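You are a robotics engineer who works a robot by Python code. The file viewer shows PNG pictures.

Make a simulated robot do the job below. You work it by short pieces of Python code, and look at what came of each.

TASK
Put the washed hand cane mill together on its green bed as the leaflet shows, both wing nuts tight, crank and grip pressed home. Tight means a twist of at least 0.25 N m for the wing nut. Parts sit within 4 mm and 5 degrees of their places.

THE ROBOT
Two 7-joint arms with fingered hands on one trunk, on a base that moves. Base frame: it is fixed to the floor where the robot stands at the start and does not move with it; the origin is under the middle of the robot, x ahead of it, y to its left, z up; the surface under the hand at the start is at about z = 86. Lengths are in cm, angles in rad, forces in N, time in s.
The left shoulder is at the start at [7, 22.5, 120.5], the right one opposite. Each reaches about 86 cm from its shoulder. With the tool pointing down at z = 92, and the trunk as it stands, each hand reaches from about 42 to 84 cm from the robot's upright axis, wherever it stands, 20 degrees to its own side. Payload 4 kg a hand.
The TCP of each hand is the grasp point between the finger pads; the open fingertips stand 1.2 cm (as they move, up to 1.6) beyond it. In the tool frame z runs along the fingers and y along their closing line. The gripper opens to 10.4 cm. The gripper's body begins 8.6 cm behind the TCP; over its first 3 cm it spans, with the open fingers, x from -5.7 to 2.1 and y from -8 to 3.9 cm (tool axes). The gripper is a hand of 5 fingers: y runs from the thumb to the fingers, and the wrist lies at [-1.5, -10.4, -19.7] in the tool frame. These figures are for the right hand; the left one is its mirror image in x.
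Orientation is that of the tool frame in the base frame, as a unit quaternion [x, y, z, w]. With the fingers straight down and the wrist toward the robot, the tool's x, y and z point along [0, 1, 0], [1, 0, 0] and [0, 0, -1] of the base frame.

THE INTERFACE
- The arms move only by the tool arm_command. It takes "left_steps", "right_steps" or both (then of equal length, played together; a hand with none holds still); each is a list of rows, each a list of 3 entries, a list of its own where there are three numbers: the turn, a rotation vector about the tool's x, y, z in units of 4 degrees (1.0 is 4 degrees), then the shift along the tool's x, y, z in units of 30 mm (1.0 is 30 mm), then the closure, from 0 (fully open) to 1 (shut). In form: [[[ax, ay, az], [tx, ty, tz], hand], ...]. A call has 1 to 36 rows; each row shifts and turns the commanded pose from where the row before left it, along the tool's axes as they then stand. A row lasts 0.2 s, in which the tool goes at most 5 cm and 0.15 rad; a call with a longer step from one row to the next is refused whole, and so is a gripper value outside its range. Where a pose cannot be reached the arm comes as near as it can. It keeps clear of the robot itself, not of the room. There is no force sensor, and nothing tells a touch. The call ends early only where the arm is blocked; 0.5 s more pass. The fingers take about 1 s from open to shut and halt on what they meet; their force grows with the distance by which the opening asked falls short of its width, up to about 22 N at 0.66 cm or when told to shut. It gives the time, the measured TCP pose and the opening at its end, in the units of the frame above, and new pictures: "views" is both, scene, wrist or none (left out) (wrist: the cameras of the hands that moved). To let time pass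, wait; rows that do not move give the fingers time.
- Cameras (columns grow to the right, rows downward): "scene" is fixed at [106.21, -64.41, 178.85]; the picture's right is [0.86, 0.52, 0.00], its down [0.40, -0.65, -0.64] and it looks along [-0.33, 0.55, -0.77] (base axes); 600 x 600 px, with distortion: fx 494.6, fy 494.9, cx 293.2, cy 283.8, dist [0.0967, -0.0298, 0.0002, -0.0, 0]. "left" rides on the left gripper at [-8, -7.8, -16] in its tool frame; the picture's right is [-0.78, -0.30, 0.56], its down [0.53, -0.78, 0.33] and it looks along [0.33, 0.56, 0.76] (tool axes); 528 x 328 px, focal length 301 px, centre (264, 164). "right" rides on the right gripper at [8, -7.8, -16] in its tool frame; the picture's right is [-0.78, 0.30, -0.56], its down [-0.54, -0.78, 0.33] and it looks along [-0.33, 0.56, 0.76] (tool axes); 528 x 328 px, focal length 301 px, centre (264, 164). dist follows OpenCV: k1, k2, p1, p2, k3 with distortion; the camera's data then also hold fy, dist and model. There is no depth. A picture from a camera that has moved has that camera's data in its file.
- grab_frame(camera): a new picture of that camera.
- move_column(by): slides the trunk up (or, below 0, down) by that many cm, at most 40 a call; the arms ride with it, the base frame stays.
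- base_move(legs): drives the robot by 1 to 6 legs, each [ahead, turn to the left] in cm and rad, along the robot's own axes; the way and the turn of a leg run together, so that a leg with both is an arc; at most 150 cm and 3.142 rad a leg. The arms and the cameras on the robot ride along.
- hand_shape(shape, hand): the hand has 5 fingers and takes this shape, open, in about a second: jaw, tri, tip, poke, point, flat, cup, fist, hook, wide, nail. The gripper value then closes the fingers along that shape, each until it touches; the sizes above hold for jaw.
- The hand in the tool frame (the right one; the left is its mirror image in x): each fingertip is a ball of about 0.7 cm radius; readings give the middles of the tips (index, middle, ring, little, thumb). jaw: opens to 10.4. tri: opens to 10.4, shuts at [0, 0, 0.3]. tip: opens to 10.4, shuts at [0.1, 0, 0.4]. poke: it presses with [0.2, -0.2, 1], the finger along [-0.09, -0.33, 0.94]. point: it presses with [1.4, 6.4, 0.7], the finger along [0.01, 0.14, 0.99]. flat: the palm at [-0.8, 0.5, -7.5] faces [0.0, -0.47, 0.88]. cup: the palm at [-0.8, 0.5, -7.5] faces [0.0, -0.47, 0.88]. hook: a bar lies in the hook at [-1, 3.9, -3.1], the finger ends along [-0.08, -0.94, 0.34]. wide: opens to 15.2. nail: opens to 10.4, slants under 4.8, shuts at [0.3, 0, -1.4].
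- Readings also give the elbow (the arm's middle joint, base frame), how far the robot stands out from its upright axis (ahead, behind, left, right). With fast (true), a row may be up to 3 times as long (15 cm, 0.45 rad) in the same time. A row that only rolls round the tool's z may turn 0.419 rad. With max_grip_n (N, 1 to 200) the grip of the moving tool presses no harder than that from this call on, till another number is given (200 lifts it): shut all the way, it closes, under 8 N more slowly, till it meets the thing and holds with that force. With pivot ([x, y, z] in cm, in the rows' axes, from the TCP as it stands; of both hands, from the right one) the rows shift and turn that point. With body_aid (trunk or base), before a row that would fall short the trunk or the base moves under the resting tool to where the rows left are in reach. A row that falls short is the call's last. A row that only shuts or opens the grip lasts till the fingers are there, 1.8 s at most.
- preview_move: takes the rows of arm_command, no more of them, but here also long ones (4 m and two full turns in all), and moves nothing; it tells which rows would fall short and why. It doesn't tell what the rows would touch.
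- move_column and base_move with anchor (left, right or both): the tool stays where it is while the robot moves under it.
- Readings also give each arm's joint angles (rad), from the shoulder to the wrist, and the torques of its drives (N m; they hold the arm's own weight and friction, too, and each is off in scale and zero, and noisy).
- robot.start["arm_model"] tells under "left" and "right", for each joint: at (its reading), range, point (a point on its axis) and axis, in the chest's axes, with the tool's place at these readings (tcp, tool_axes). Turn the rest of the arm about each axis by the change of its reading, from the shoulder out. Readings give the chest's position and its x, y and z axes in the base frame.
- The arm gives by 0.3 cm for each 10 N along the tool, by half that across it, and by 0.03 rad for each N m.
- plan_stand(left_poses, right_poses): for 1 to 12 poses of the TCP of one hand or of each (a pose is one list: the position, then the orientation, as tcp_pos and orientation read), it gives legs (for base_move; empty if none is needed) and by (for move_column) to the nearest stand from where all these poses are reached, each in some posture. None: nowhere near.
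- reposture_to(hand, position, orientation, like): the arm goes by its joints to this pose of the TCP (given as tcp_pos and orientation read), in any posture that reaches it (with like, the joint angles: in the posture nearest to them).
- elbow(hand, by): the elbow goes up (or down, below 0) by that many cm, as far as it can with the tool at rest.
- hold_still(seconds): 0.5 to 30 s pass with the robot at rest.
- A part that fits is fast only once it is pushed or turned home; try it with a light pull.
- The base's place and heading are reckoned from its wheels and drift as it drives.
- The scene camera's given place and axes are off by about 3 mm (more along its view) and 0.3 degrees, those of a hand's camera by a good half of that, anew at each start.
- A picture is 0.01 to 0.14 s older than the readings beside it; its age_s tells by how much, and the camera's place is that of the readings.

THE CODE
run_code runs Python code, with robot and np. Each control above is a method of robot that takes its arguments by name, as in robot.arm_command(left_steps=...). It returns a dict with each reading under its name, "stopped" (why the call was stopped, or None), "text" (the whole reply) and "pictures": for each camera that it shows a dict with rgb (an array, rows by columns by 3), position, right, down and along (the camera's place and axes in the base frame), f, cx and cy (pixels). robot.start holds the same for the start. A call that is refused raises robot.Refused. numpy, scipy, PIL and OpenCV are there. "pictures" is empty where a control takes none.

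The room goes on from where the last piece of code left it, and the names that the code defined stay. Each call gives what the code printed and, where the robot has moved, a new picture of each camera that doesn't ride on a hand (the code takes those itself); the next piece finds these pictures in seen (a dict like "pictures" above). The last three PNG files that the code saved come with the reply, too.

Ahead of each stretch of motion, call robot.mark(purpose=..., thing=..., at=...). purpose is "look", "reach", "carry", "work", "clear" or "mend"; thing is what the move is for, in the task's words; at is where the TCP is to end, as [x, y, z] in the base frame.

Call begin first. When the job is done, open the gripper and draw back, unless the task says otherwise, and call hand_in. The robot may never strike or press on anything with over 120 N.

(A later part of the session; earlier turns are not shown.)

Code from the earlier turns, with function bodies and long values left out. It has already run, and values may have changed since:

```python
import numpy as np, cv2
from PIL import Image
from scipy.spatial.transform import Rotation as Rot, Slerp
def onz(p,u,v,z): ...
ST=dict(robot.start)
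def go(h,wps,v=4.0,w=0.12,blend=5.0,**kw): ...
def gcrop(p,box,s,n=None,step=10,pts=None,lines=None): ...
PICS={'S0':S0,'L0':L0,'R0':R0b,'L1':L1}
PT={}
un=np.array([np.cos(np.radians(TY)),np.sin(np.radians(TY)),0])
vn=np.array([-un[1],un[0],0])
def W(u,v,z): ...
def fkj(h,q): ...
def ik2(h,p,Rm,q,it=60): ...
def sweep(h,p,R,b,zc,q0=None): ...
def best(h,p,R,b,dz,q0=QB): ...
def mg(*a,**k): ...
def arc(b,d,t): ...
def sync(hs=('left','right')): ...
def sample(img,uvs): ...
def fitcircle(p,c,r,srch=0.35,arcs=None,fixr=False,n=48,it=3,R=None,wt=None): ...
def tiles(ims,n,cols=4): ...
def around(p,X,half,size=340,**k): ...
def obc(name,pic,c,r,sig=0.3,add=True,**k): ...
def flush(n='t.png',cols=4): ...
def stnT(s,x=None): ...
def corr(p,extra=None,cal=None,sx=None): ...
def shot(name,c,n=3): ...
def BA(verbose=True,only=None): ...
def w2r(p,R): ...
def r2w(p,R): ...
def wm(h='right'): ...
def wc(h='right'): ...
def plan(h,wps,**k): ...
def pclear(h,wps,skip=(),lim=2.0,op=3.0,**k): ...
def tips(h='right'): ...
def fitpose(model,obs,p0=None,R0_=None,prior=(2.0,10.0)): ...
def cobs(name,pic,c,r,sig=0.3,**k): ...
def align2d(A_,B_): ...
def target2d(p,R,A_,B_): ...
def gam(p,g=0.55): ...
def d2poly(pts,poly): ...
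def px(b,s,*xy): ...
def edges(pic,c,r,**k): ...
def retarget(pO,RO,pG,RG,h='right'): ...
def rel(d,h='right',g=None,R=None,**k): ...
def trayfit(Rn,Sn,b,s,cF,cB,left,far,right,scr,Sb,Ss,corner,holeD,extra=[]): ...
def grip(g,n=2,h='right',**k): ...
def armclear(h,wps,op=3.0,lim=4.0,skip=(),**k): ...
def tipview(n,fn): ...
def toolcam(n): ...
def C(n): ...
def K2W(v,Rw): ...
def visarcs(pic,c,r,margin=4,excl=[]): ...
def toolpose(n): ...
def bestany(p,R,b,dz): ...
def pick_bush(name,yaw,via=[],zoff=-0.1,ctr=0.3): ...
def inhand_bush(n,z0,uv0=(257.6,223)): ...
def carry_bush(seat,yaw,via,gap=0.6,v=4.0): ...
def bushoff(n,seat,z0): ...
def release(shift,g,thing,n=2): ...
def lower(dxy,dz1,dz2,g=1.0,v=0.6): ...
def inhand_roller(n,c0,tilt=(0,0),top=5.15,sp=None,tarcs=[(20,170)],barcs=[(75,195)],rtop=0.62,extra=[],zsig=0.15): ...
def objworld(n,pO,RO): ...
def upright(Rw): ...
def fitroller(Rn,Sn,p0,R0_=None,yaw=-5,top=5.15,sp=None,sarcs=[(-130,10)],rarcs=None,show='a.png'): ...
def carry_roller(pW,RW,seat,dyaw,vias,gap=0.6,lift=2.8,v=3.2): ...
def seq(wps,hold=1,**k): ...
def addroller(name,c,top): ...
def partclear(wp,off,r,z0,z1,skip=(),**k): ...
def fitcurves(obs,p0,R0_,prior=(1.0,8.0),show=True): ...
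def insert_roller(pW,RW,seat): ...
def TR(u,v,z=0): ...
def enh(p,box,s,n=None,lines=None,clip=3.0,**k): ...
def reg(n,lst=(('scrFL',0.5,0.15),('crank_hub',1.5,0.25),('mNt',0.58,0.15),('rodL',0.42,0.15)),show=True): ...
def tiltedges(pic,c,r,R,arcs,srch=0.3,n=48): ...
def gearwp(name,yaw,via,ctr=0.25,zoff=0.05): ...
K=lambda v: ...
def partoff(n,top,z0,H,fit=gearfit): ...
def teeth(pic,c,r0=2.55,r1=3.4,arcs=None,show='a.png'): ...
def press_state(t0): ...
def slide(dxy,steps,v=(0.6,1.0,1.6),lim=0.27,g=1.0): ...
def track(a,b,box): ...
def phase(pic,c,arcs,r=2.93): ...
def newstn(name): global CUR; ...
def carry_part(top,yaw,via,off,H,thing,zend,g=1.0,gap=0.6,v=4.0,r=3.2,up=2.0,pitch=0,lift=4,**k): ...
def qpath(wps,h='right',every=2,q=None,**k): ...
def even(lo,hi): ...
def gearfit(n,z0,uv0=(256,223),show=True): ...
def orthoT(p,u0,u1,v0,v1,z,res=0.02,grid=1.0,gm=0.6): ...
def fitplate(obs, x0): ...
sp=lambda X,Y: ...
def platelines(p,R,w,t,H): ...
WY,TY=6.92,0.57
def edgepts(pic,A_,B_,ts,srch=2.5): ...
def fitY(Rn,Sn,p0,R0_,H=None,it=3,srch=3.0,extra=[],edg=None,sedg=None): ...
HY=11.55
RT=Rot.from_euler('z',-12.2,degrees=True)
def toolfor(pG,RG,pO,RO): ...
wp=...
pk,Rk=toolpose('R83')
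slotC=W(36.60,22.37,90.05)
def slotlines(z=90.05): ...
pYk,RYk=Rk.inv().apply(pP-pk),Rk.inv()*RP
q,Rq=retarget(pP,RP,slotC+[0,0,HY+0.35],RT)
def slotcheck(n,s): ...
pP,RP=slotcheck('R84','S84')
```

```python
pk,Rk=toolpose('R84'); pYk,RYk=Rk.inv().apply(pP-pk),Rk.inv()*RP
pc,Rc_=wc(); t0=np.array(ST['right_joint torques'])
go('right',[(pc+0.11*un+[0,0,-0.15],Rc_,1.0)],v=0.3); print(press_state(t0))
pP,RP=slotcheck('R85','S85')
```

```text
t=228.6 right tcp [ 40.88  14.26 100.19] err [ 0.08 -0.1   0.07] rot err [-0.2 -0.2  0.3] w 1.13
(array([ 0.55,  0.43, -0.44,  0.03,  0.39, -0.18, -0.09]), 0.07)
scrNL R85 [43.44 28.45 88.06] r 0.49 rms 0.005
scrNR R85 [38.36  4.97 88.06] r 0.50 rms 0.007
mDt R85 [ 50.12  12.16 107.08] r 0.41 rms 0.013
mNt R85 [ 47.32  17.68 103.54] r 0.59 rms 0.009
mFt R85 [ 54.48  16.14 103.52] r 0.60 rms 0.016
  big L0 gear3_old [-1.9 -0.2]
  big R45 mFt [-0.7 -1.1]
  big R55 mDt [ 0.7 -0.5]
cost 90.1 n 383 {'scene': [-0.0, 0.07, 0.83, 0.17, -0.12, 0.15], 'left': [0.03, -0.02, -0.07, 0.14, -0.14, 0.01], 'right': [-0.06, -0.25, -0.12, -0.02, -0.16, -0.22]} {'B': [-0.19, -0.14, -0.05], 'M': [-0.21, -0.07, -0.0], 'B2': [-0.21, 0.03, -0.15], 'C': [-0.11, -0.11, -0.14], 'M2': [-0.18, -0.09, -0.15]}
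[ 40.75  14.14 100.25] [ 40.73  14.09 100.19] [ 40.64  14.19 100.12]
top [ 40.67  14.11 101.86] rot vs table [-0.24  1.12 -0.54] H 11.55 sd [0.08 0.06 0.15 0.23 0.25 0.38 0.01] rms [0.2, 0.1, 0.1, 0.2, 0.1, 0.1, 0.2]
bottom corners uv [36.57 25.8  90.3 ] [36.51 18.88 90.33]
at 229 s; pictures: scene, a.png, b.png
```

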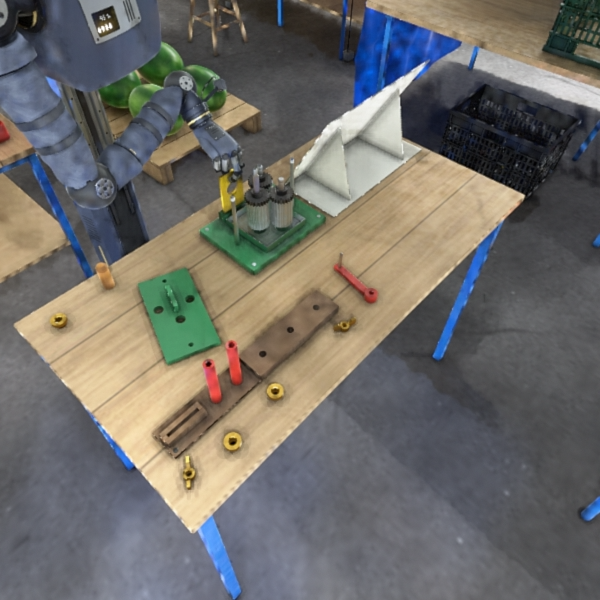

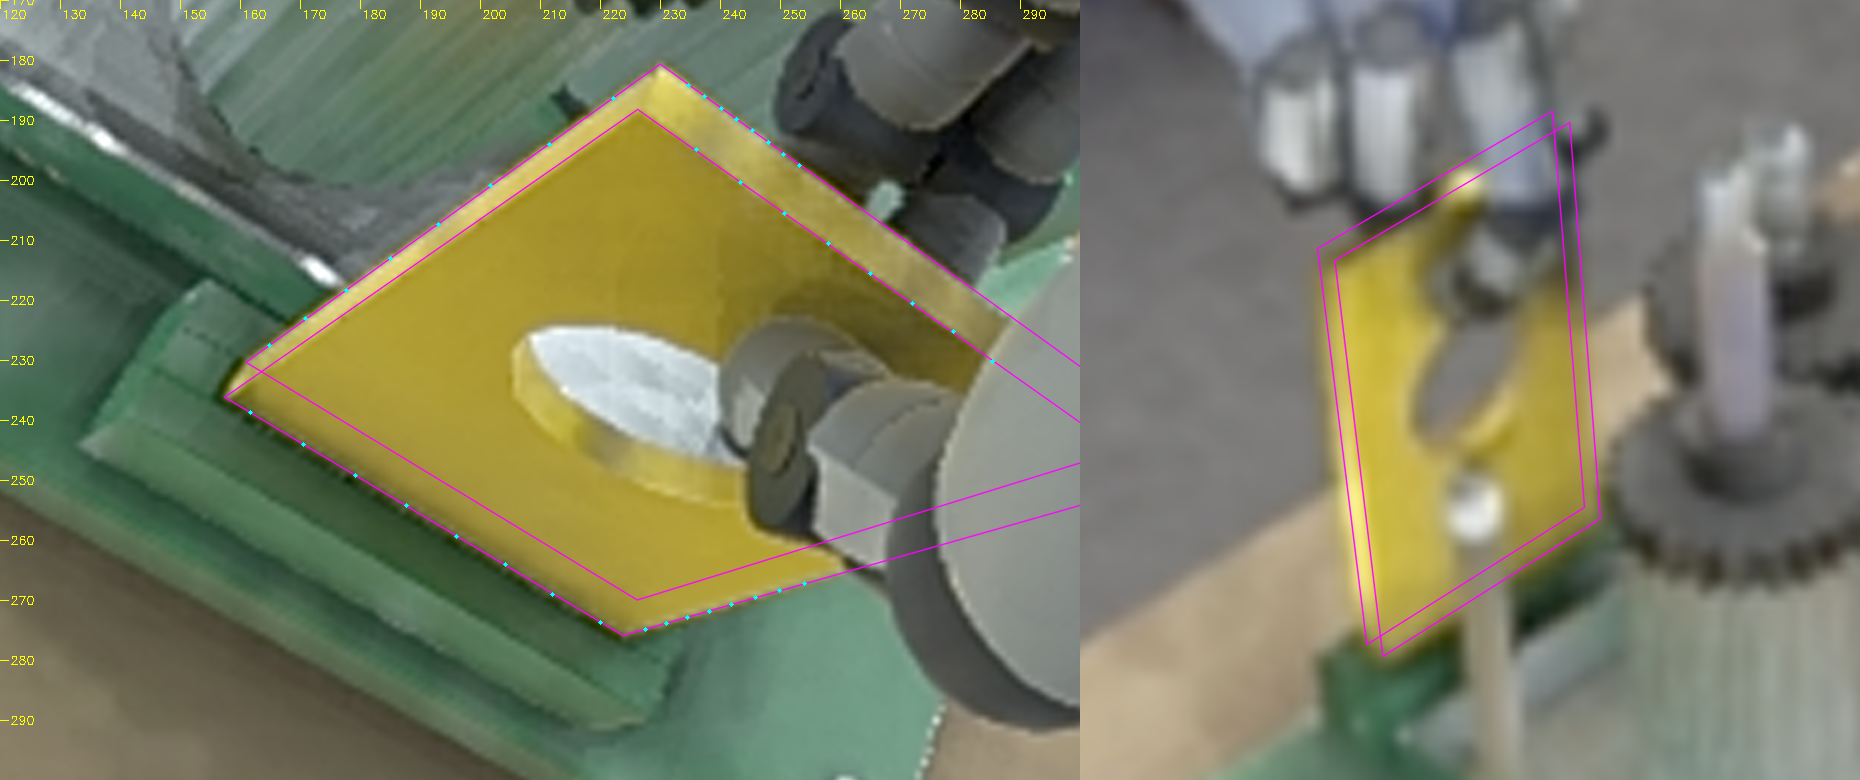

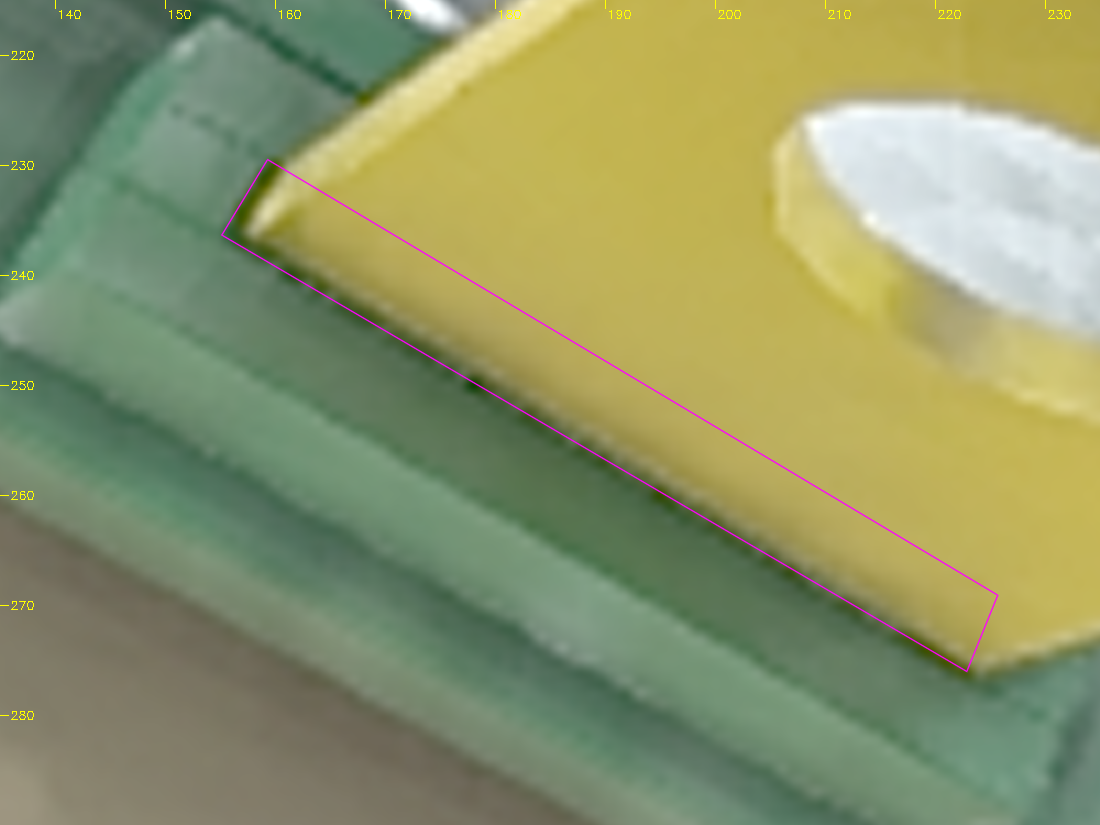

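```python
pk,Rk=toolpose('R85'); pYk,RYk=Rk.inv().apply(pP-pk),Rk.inv()*RP
pc,Rc_=wc(); Rn_=Rot.from_euler('z',0.5,degrees=True)*Rc_
seq([(pc+[0,0,0.28],Rc_,1.0),(pc+0.08*un+0.05*vn+[0,0,0.28],Rn_,1.0)],v=0.3); print(press_state(t0))
ZS=90.3
def slotlines(z=ZS): return [np.array([W(36.52+a*0.335,22.42+b*3.53,z) for a,b in ((1,1),(1,-1),(-1,-1),(-1,1),(1,1))])]
pP,RP=slotcheck('R86','S86')
```

```text
t=229.7 right tcp [ 41.09  14.29 100.35] err [ 0.21 -0.1  -0.05] rot err [-0.4 -0.1  0.4] w 1.13
(array([ 0.74, -0.31, -0.17,  0.62,  0.07, -0.16, -0.1 ]), -0.05)
scrNL R86 [43.3  28.29 88.06] r 0.49 rms 0.005
scrNR R86 [38.21  4.9  88.06] r 0.50 rms 0.007
mDt R86 [ 49.77  12.16 107.09] r 0.40 rms 0.020
mNt R86 [ 47.07  17.6  103.54] r 0.58 rms 0.006
mFt R86 [ 54.2   16.06 103.52] r 0.59 rms 0.013
  big L0 gear3_old [-1.9 -0.2]
  big R45 mFt [-0.7 -1. ]
  big R55 mDt [ 0.8 -0.6]
cost 91.5 n 393 {'scene': [-0.01, 0.06, 0.82, 0.17, -0.12, 0.15], 'left': [0.03, -0.02, -0.07, 0.14, -0.14, 0.01], 'right': [-0.05, -0.25, -0.12, -0.02, -0.15, -0.23]} {'B': [-0.19, -0.14, -0.05], 'M': [-0.21, -0.07, -0.0], 'B2': [-0.21, 0.04, -0.15], 'C': [-0.11, -0.11, -0.14], 'M2': [-0.18, -0.09, -0.15]}
[ 40.78  14.18 100.43] [ 40.94  14.12 100.35] [ 40.74  14.23 100.4 ]
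top [ 40.63  14.19 102.07] rot vs table [-0.34  0.25  0.26] H 11.55 sd [0.08 0.07 0.15 0.24 0.24 0.39 0.01] rms [0.4, 0.1, 0.2, 0.1, 0.1, 0.2, 0.4]
bottom corners uv [36.65 25.84 90.5 ] [36.68 18.92 90.55]
at 230 s; pictures: scene, a.png, b.png
```

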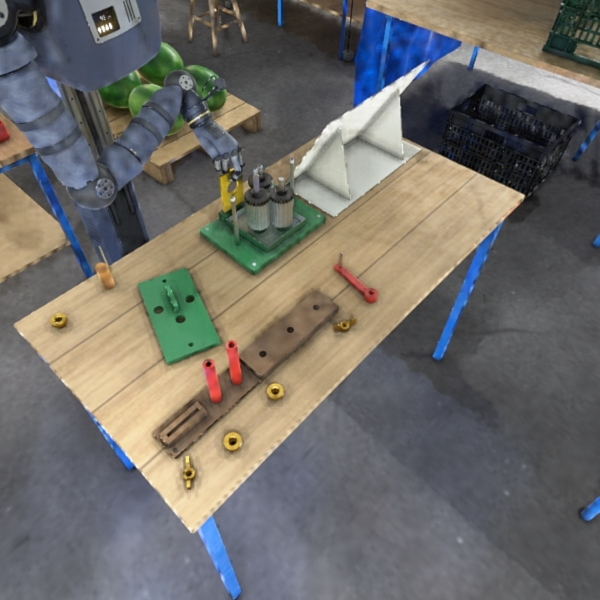

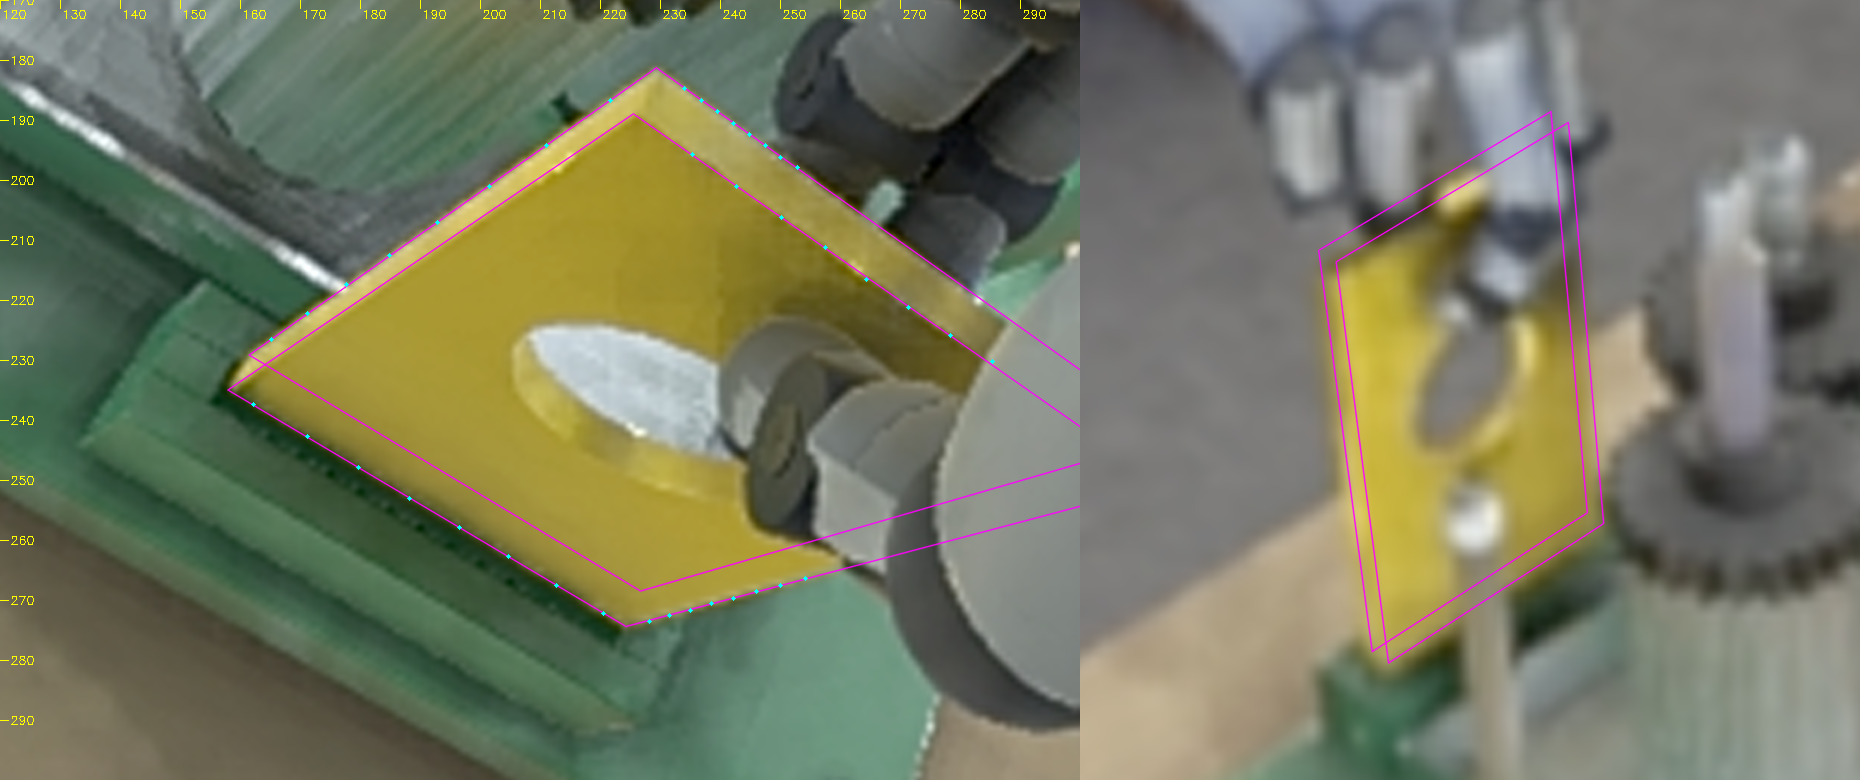

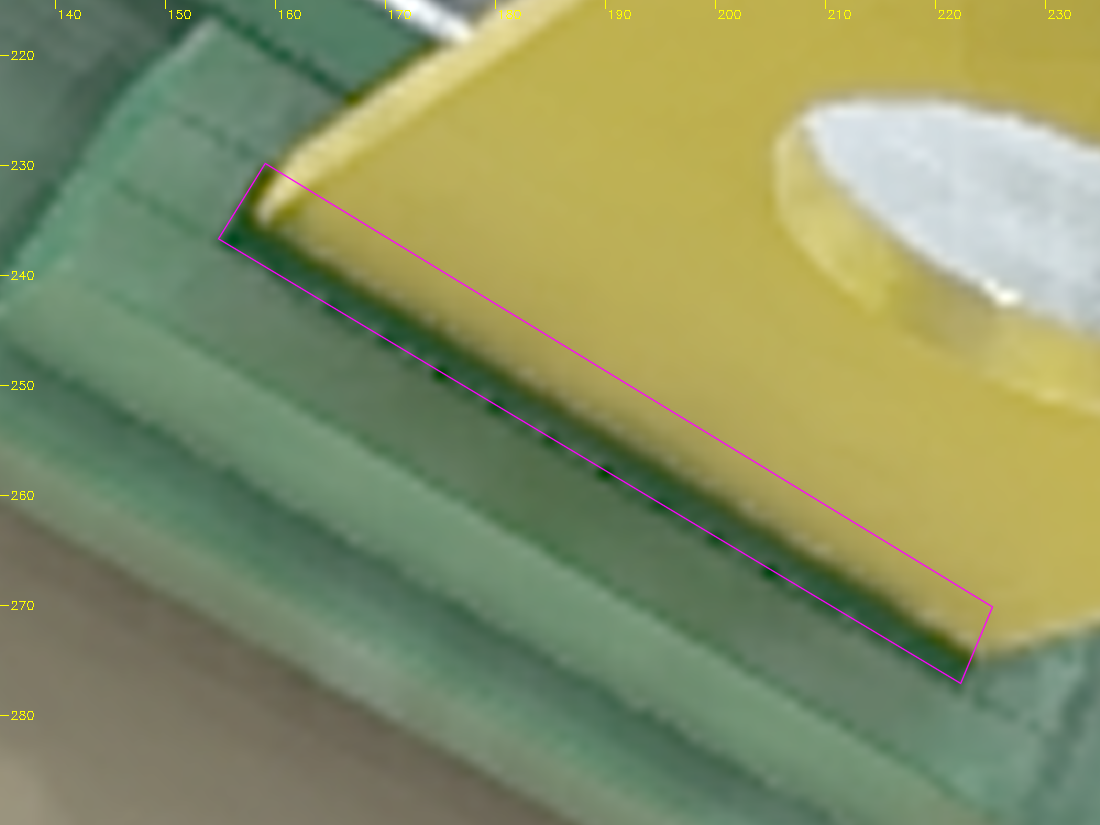

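```python
pk,Rk=toolpose('R86'); pYk,RYk=Rk.inv().apply(pP-pk),Rk.inv()*RP
pc,Rc_=wc(); t0=np.array(ST['right_joint torques'])
go('right',[(pc-0.14*un+0.03*vn+[0,0,-0.06],Rc_,1.0)],v=0.3); print(press_state(t0))
pP,RP=slotcheck('R87','S87')
```

```text
t=230.3 right tcp [ 40.82  14.3  100.43] err [ 0.07 -0.15  0.09] rot err [-0.2 -0.2  0.4] w 1.13
(array([-0.46,  0.04, -0.5 , -0.88, -0.11, -0.04,  0.05]), 0.09)
scrNL R87 [43.26 28.22 88.06] r 0.50 rms 0.005
scrNR R87 [38.16  4.83 88.06] r 0.51 rms 0.007
mDt R87 [ 49.72  12.04 107.09] r 0.41 rms 0.015
mNt R87 [ 47.02  17.51 103.54] r 0.58 rms 0.008
mFt R87 [ 54.2   15.94 103.51] r 0.59 rms 0.013
  big L0 gear3_old [-1.9 -0.2]
  big R45 mFt [-0.7 -1. ]
  big R55 mDt [ 0.8 -0.6]
cost 93.6 n 403 {'scene': [0.0, 0.05, 0.84, 0.17, -0.12, 0.15], 'left': [0.03, -0.02, -0.07, 0.14, -0.14, 0.02], 'right': [-0.06, -0.25, -0.12, -0.02, -0.16, -0.22]} {'B': [-0.19, -0.14, -0.05], 'M': [-0.21, -0.07, -0.01], 'B2': [-0.21, 0.03, -0.15], 'C': [-0.11, -0.11, -0.14], 'M2': [-0.17, -0.09, -0.15]}
[ 40.63  14.25 100.43] [ 40.68  14.14 100.43] [ 40.62  14.29 100.34]
top [ 40.51  14.26 102.  ] rot vs table [-0.17  0.23 -0.86] H 11.55 sd [0.08 0.06 0.15 0.23 0.24 0.38 0.01] rms [0.3, 0.2, 0.1, 0.1, 0.1, 0.2, 0.2]
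bottom corners uv [36.59 25.92 90.44] [36.49 19.   90.46]
at 230 s; pictures: scene, a.png, b.png
```

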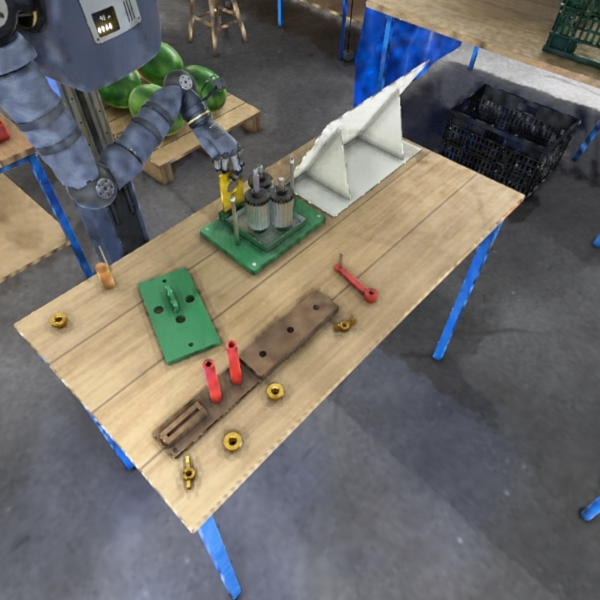

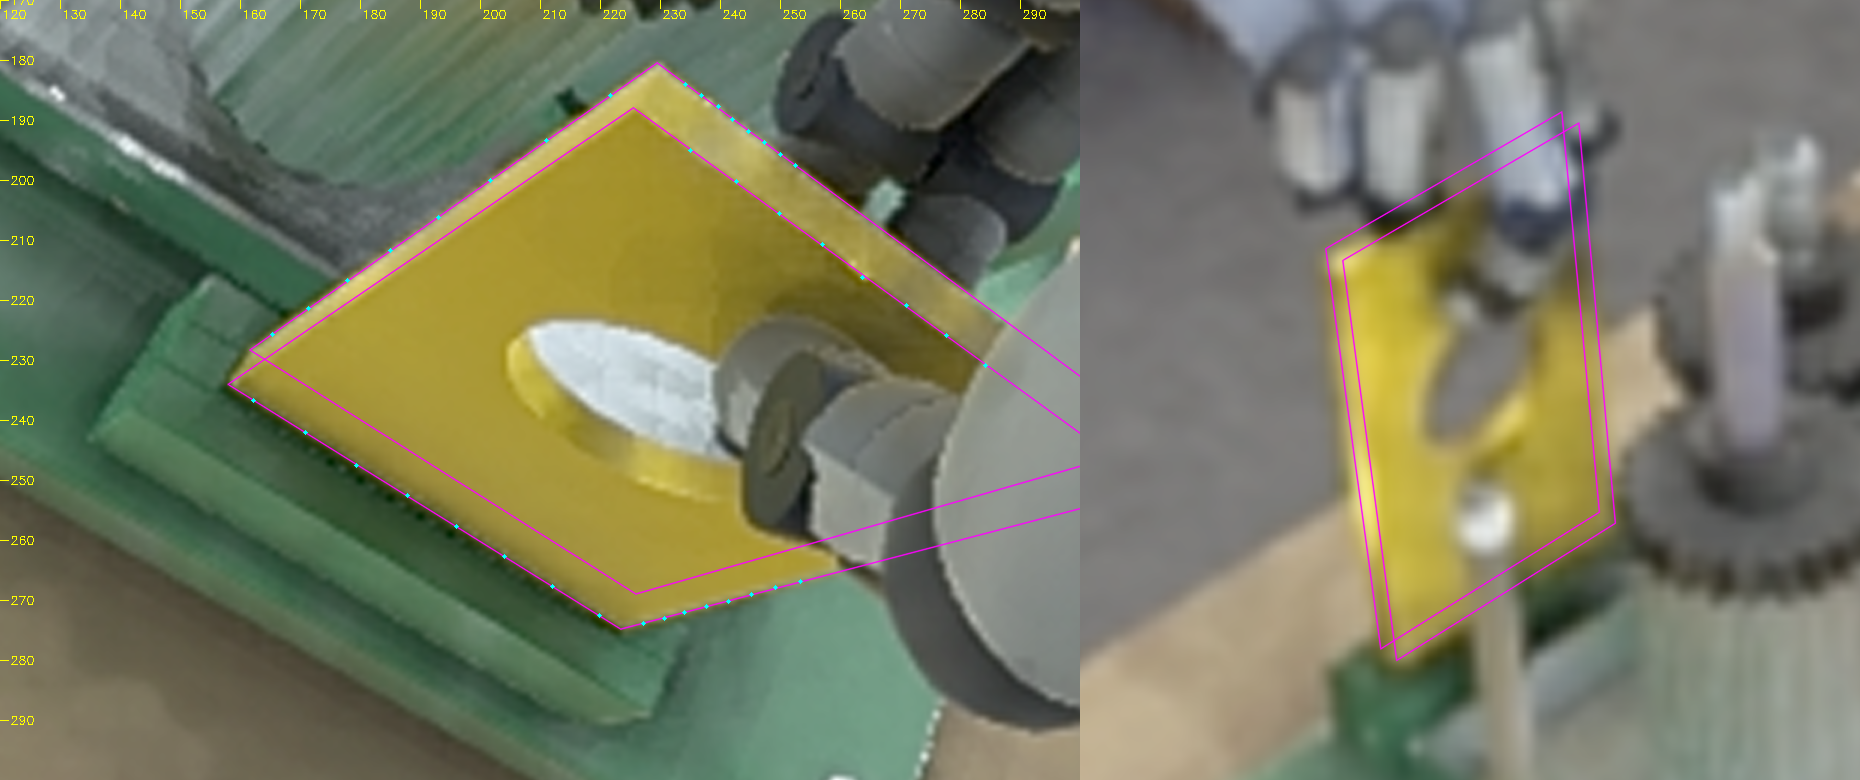

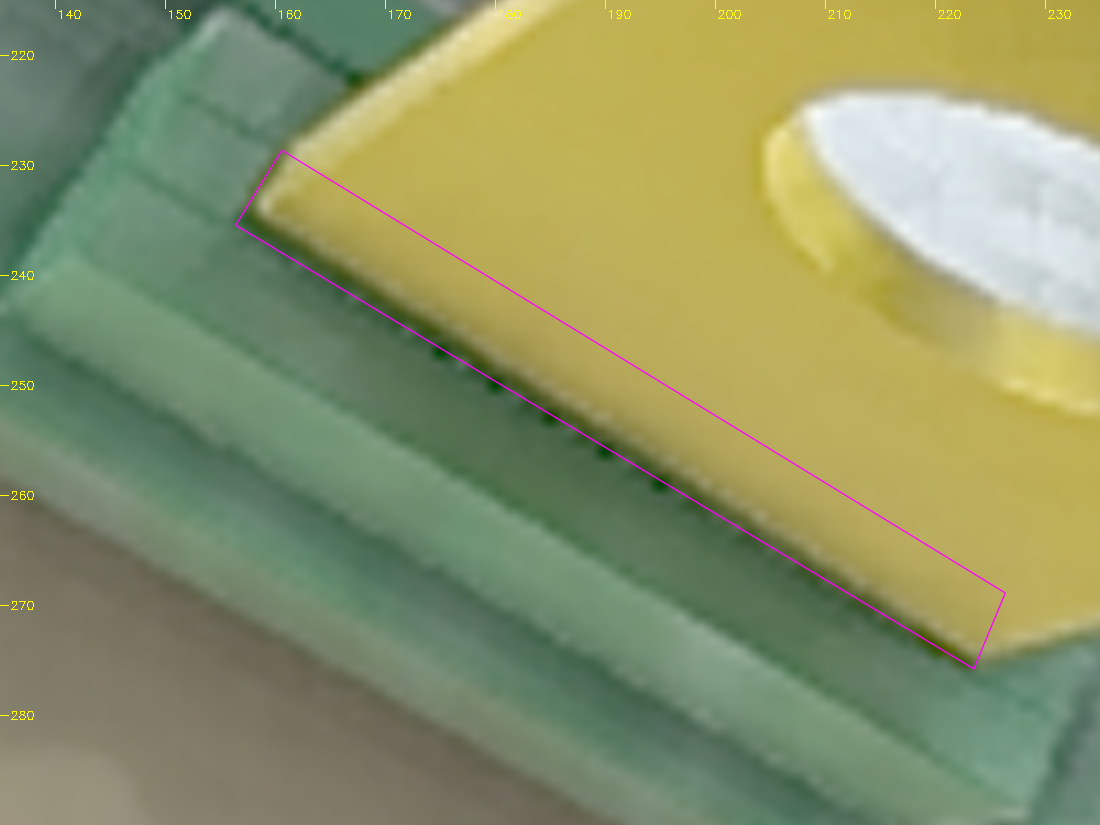

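```python
pk,Rk=toolpose('R87'); pYk,RYk=Rk.inv().apply(pP-pk),Rk.inv()*RP
pc,Rc_=wc(); t0=np.array(ST['right_joint torques'])
go('right',[(pc-0.01*un-0.045*vn+[0,0,-0.6],Rot.from_euler('z',0.45,degrees=True)*Rc_,1.0)],v=0.3); print(press_state(t0))
pP,RP=slotcheck('R88','S88')
```

```text
t=231.0 right tcp [ 40.94  14.34 100.03] err [ 0.21 -0.07  0.29] rot err [-0.  -0.2  0.3] w 1.15
(array([-0.5 ,  2.04,  0.03, -0.75,  0.68,  0.03, -0.1 ]), 0.29)
scrNL R88 [43.39 28.3  88.06] r 0.50 rms 0.007
scrNR R88 [38.3   4.85 88.06] r 0.50 rms 0.007
mDt R88 [ 49.99  12.02 107.09] r 0.40 rms 0.011
mNt R88 [ 47.24  17.52 103.53] r 0.58 rms 0.012
mFt R88 [ 54.45  15.98 103.51] r 0.58 rms 0.013
  big L0 gear3_old [-1.9 -0.2]
  big R45 mFt [-0.7 -1. ]
  big R55 mDt [ 0.8 -0.6]
cost 94.3 n 413 {'scene': [-0.0, 0.05, 0.84, 0.17, -0.12, 0.15], 'left': [0.03, -0.02, -0.07, 0.14, -0.14, 0.02], 'right': [-0.06, -0.25, -0.12, -0.02, -0.15, -0.22]} {'B': [-0.19, -0.14, -0.05], 'M': [-0.21, -0.08, -0.0], 'B2': [-0.21, 0.03, -0.15], 'C': [-0.11, -0.11, -0.14], 'M2': [-0.17, -0.08, -0.15]}
[40.61 14.18 99.97] [ 40.8   14.18 100.03] [40.59 14.25 99.74]
top [ 40.51  14.17 101.77] rot vs table [-0.19 -0.24 -0.87] H 11.55 sd [0.08 0.06 0.15 0.23 0.25 0.39 0.01] rms [0.3, 0.1, 0.4, 0.1, 0.1, 0.2, 0.2]
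bottom corners uv [36.71 25.84 90.21] [36.6  18.92 90.24]
at 231 s; pictures: scene, a.png, b.png
```

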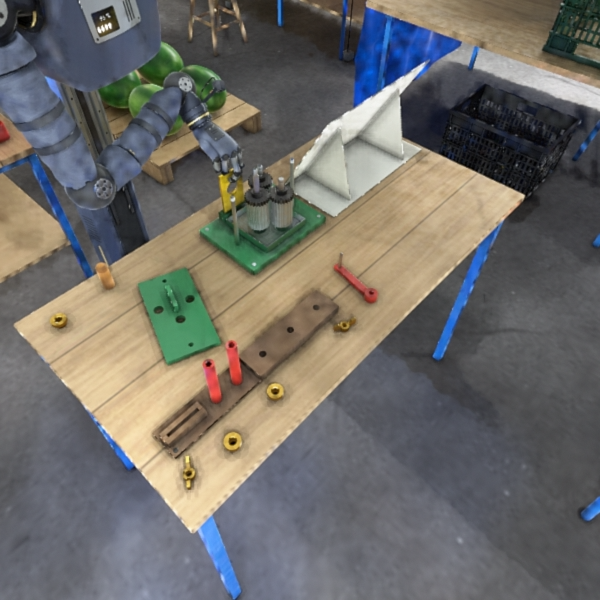

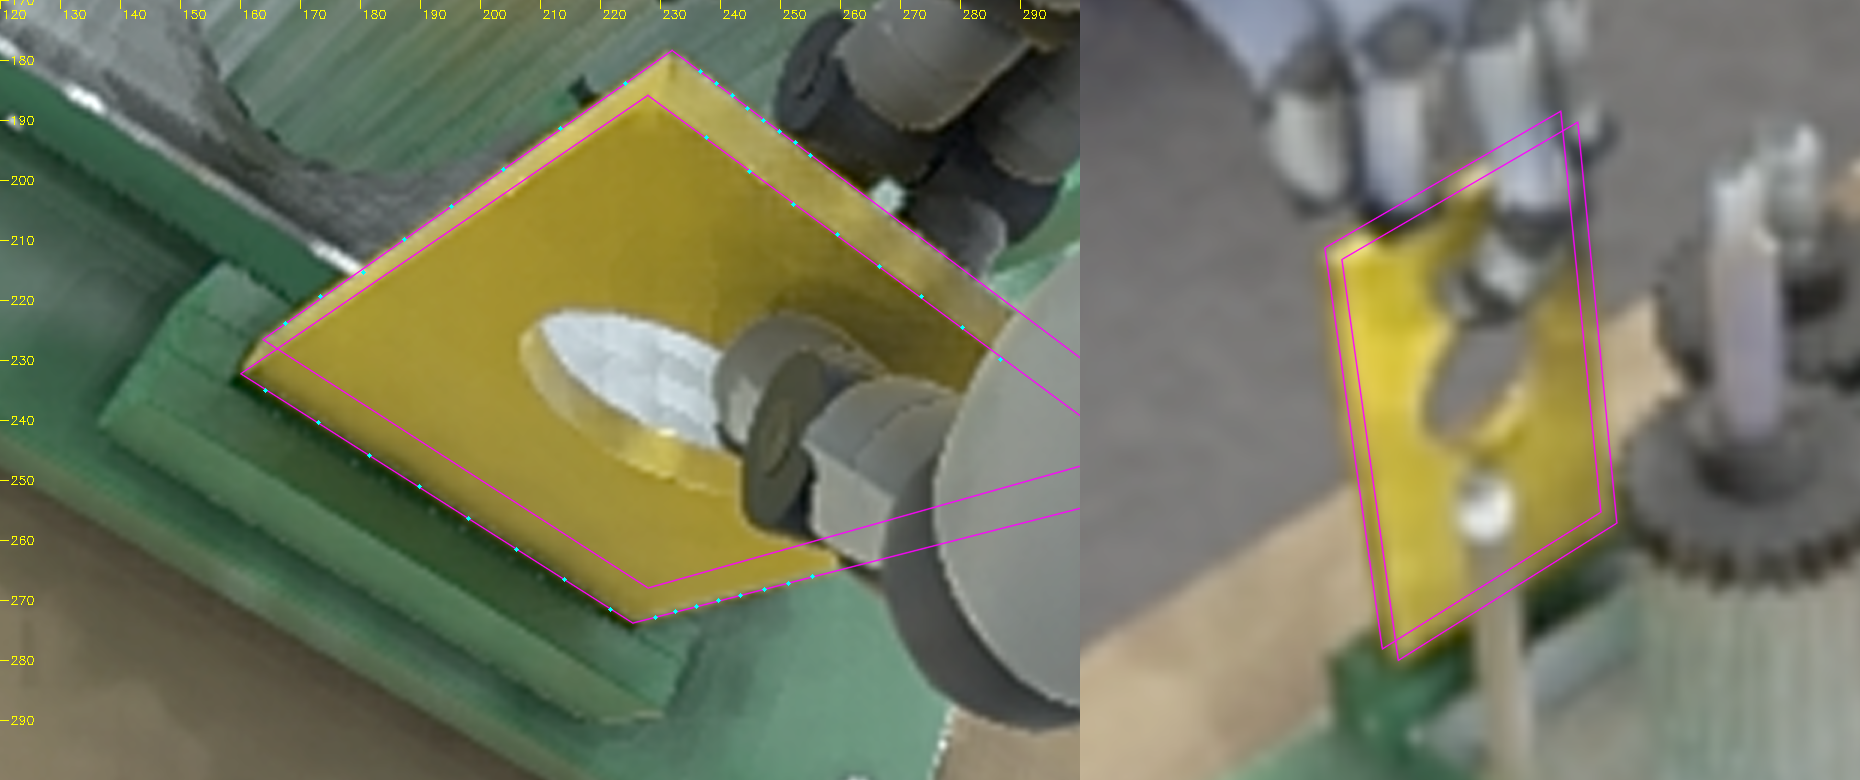

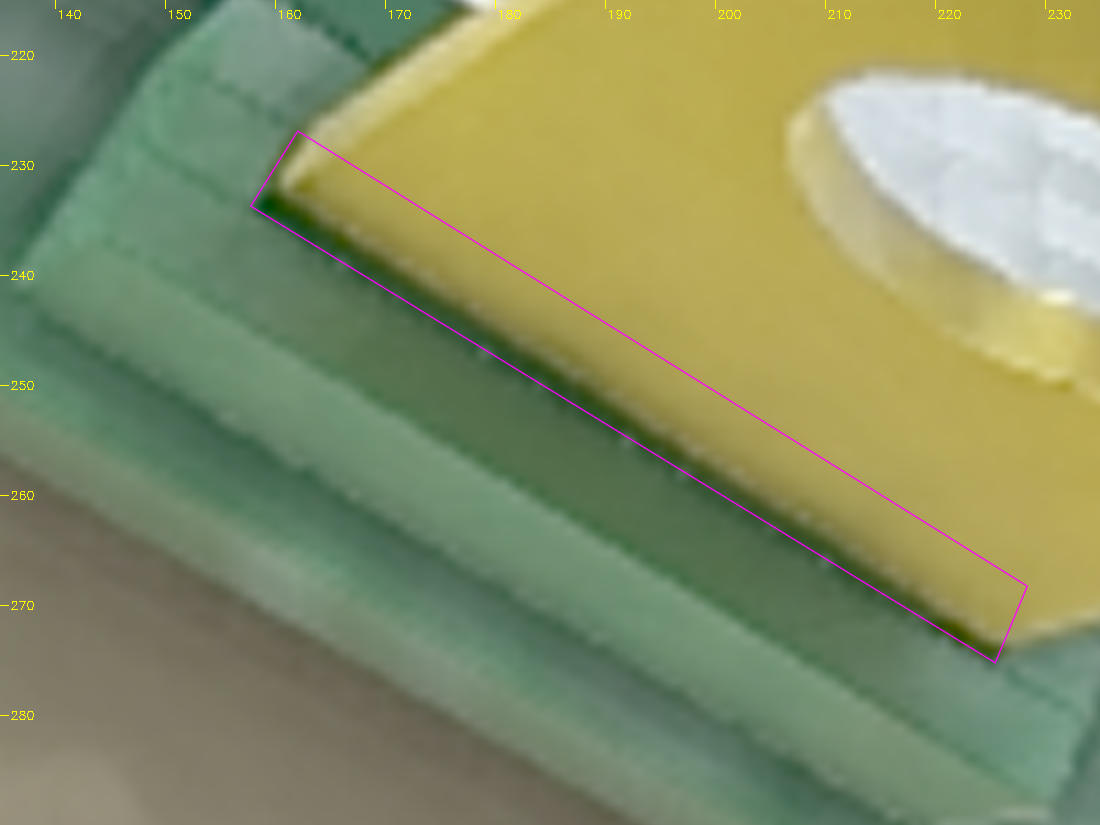

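```python
pk,Rk=toolpose('R88'); pYk,RYk=Rk.inv().apply(pP-pk),Rk.inv()*RP
ZS=90.22; SU,SV=36.545,22.41
def slotlines(z=ZS): return [np.array([W(SU+a*0.335,SV+b*3.53,z) for a,b in ((1,1),(1,-1),(-1,-1),(-1,1),(1,1))])]
def cornerpose(du,dv,dz,roll,yaw=0):
    RG=RT*Rot.from_euler('z',yaw,degrees=True)*Rot.from_euler('x',roll,degrees=True); c=W(SU+du,SV-3.46+dv,ZS+dz); return c-RG.apply([0,-WY/2,-HY]),RG
robot.mark(purpose='mend',thing='yellow plate',at=[40.5,14.1,98.3])
pc,Rc_=wc()
pG,RG=cornerpose(-0.02,0.2,0.2,3.0)
q,Rq=retarget(pP,RP,pG,RG); q=q+[0,0,0.2]; print(q-pc)
seq([(pc+[0,0,0.6],Rc_,1.0),(q,Rq,1.0)],v=0.4,w=0.02); print(press_state(t0))
pP,RP=slotcheck('R89','S89')
```

```text
[-0.15085256 -0.27428633  0.56927649]
t=232.5 right tcp [ 40.67  13.94 100.26] err [ 0.09 -0.19 -0.05] rot err [-0.  -0.3  0.4] w 0.88
(array([-0.38,  0.55,  0.24,  0.82,  0.  ,  0.27,  0.04]), -0.05)
scrNL R89 [43.32 28.23 88.06] r 0.50 rms 0.007
scrNR R89 [38.27  4.79 88.06] r 0.50 rms 0.011
mDt R89 [ 49.86  12.06 107.1 ] r 0.40 rms 0.016
mNt R89 [ 47.16  17.5  103.54] r 0.58 rms 0.008
mFt R89 [ 54.31  15.97 103.51] r 0.57 rms 0.011
  big L0 gear3_old [-1.9 -0.2]
  big R45 mFt [-0.7 -1. ]
  big R55 mDt [ 0.8 -0.7]
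cost 95.6 n 423 {'scene': [-0.0, 0.05, 0.85, 0.17, -0.12, 0.15], 'left': [0.04, -0.02, -0.07, 0.15, -0.14, 0.02], 'right': [-0.06, -0.24, -0.12, -0.03, -0.15, -0.22]} {'B': [-0.19, -0.14, -0.05], 'M': [-0.21, -0.08, -0.0], 'B2': [-0.21, 0.03, -0.14], 'C': [-0.11, -0.11, -0.14], 'M2': [-0.17, -0.08, -0.16]}
[ 40.48  13.91 100.33] [ 40.53  13.79 100.26] [ 40.44  13.98 100.31]
top [ 40.29  13.82 102.06] rot vs table [ 2.87 -1.8   1.13] H 11.55 sd [0.09 0.06 0.16 0.24 0.25 0.38 0.01] rms [0.5, 0.1, 0.1, 0.1, 0.1, 0.2, 0.3]
bottom corners uv [36.74 26.06 90.7 ] [36.89 19.15 90.35]
at 232 s; pictures: scene, a.png, b.png
```

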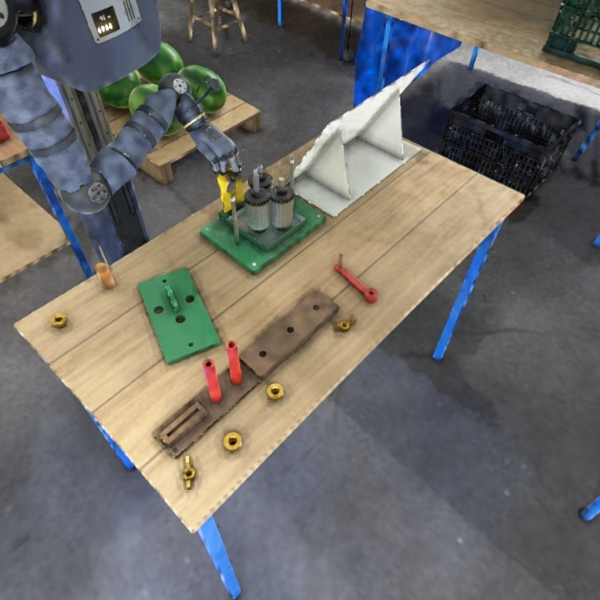

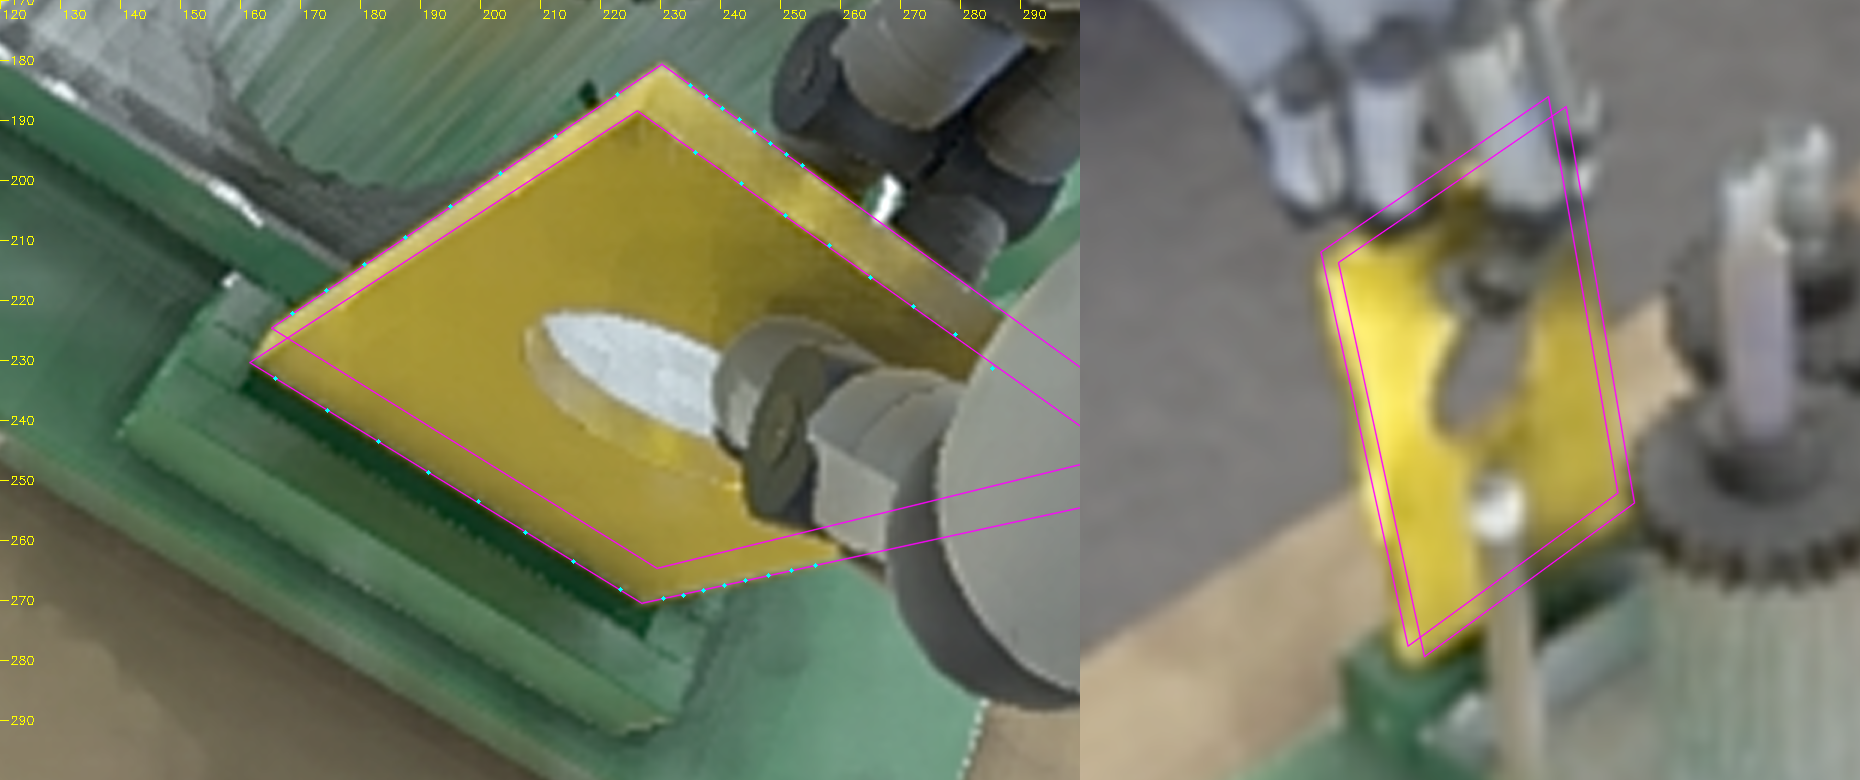

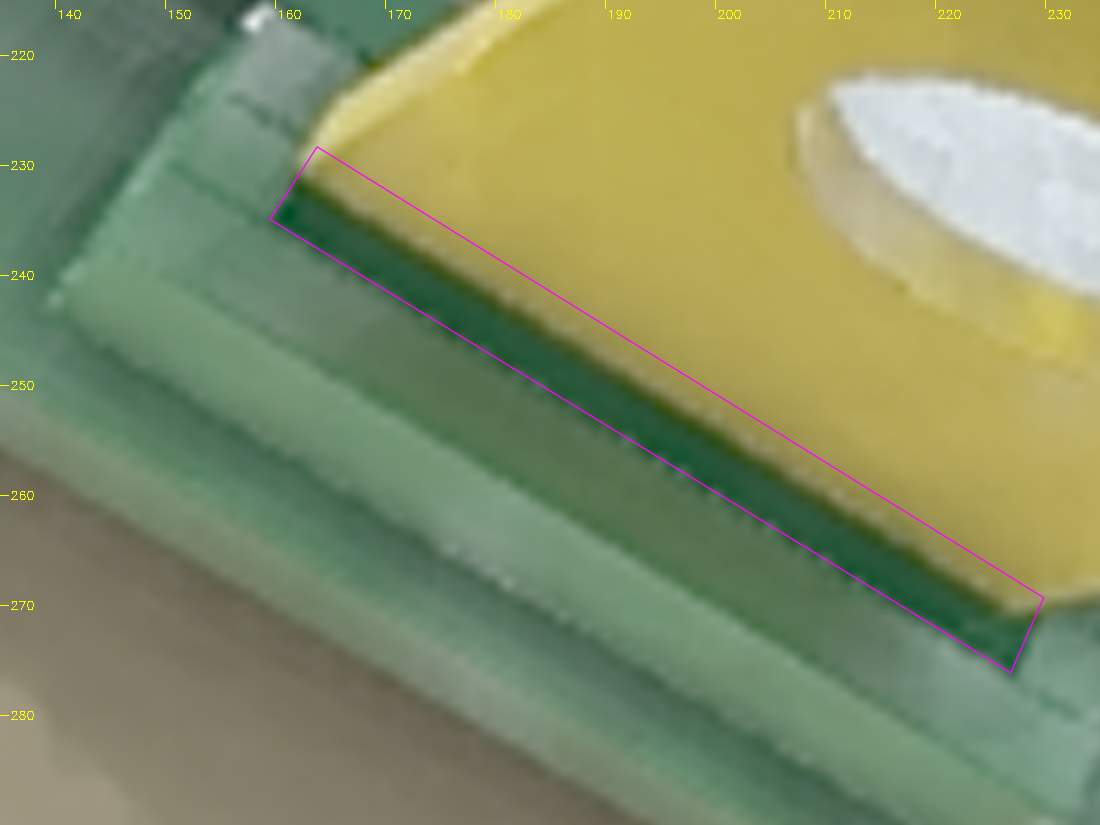

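```python
import io,contextlib
hist={}
def inhandY(n,s,p0k,R0k):
    pk,Rk=toolpose(n)
    with contextlib.redirect_stdout(io.StringIO()):
        p,R,_=fitY(n,s,pk+Rk.apply(p0k),Rk*R0k,H=HY,sedg=[((1,1,0),(1,1,1),0.3,0.7),((-1,-1,0),(-1,-1,1),0.2,0.9)])
    return Rk.inv().apply(p-pk),Rk.inv()*R
a,b=pYk,RYk
for i in range(83,90):
    a,b=inhandY('R%d'%i,'S%d'%i,a,b); print(i,a.round(2),b.as_rotvec(degrees=True).round(2),'bottom',(a+b.apply([0,0,-HY])).round(2),PICS['R%d'%i]['tips'][[0,1,4]].tolist(),PICS['R%d'%i].get('age_s'))
shot('R89b','right',n=2); shot('S89b','scene'); print(track('R89','R89b',(150,220,235,280)))
print(ST['right_fingertips'],ST['right_grip_width'])
```

```text
83 [ 0.08 -0.09  1.54] [ 0.18  4.33 -4.26] bottom [-0.79 -0.02 -9.97] [[0.8, 0.99, 0.31], [-0.92, 0.91, 0.33], [0.04, -0.7, 0.13]] 0.056
84 [ 0.01 -0.04  1.55] [ 0.02  4.53 -3.92] bottom [-0.9  -0.   -9.96] [[0.8, 0.99, 0.31], [-0.92, 0.91, 0.33], [0.04, -0.7, 0.13]] 0.043
85 [ 0.03 -0.05  1.6 ] [-0.06  5.11 -4.1 ] bottom [-1.   -0.03 -9.91] [[0.8, 0.99, 0.31], [-0.91, 0.89, 0.23], [0.04, -0.7, 0.13]] 0.028
86 [-0.03 -0.02  1.63] [-0.14  4.21 -3.85] bottom [-0.88 -0.02 -9.89] [[0.8, 0.99, 0.31], [-0.91, 0.89, 0.23], [0.04, -0.7, 0.13]] 0.049
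87 [-0.01 -0.02  1.56] [-0.07  4.23 -4.97] bottom [-0.86  0.01 -9.96] [[0.8, 0.99, 0.31], [-0.91, 0.89, 0.23], [0.16, -0.81, 0.1]] 0.035
88 [ 0.03 -0.02  1.8 ] [-0.25  3.84 -5.41] bottom [-0.74 -0.04 -9.73] [[0.8, 0.99, 0.31], [-0.91, 0.89, 0.23], [0.16, -0.81, 0.1]] 0.038
89 [-0.05 -0.02  1.72] [-0.46  2.   -4.47] bottom [-0.46 -0.1  -9.82] [[0.8, 0.99, 0.31], [-0.91, 0.89, 0.23], [0.11, -0.82, 0.14]] 0.027
([0.0, 0.0], 1.0)
[[0.8, 0.99, 0.31], [-0.91, 0.89, 0.23], [-2.43, -0.33, -6.57], [-3.7, -0.48, -6.97], [0.11, -0.82, 0.14]] 0.88
at 232 s; pictures: a.png
```

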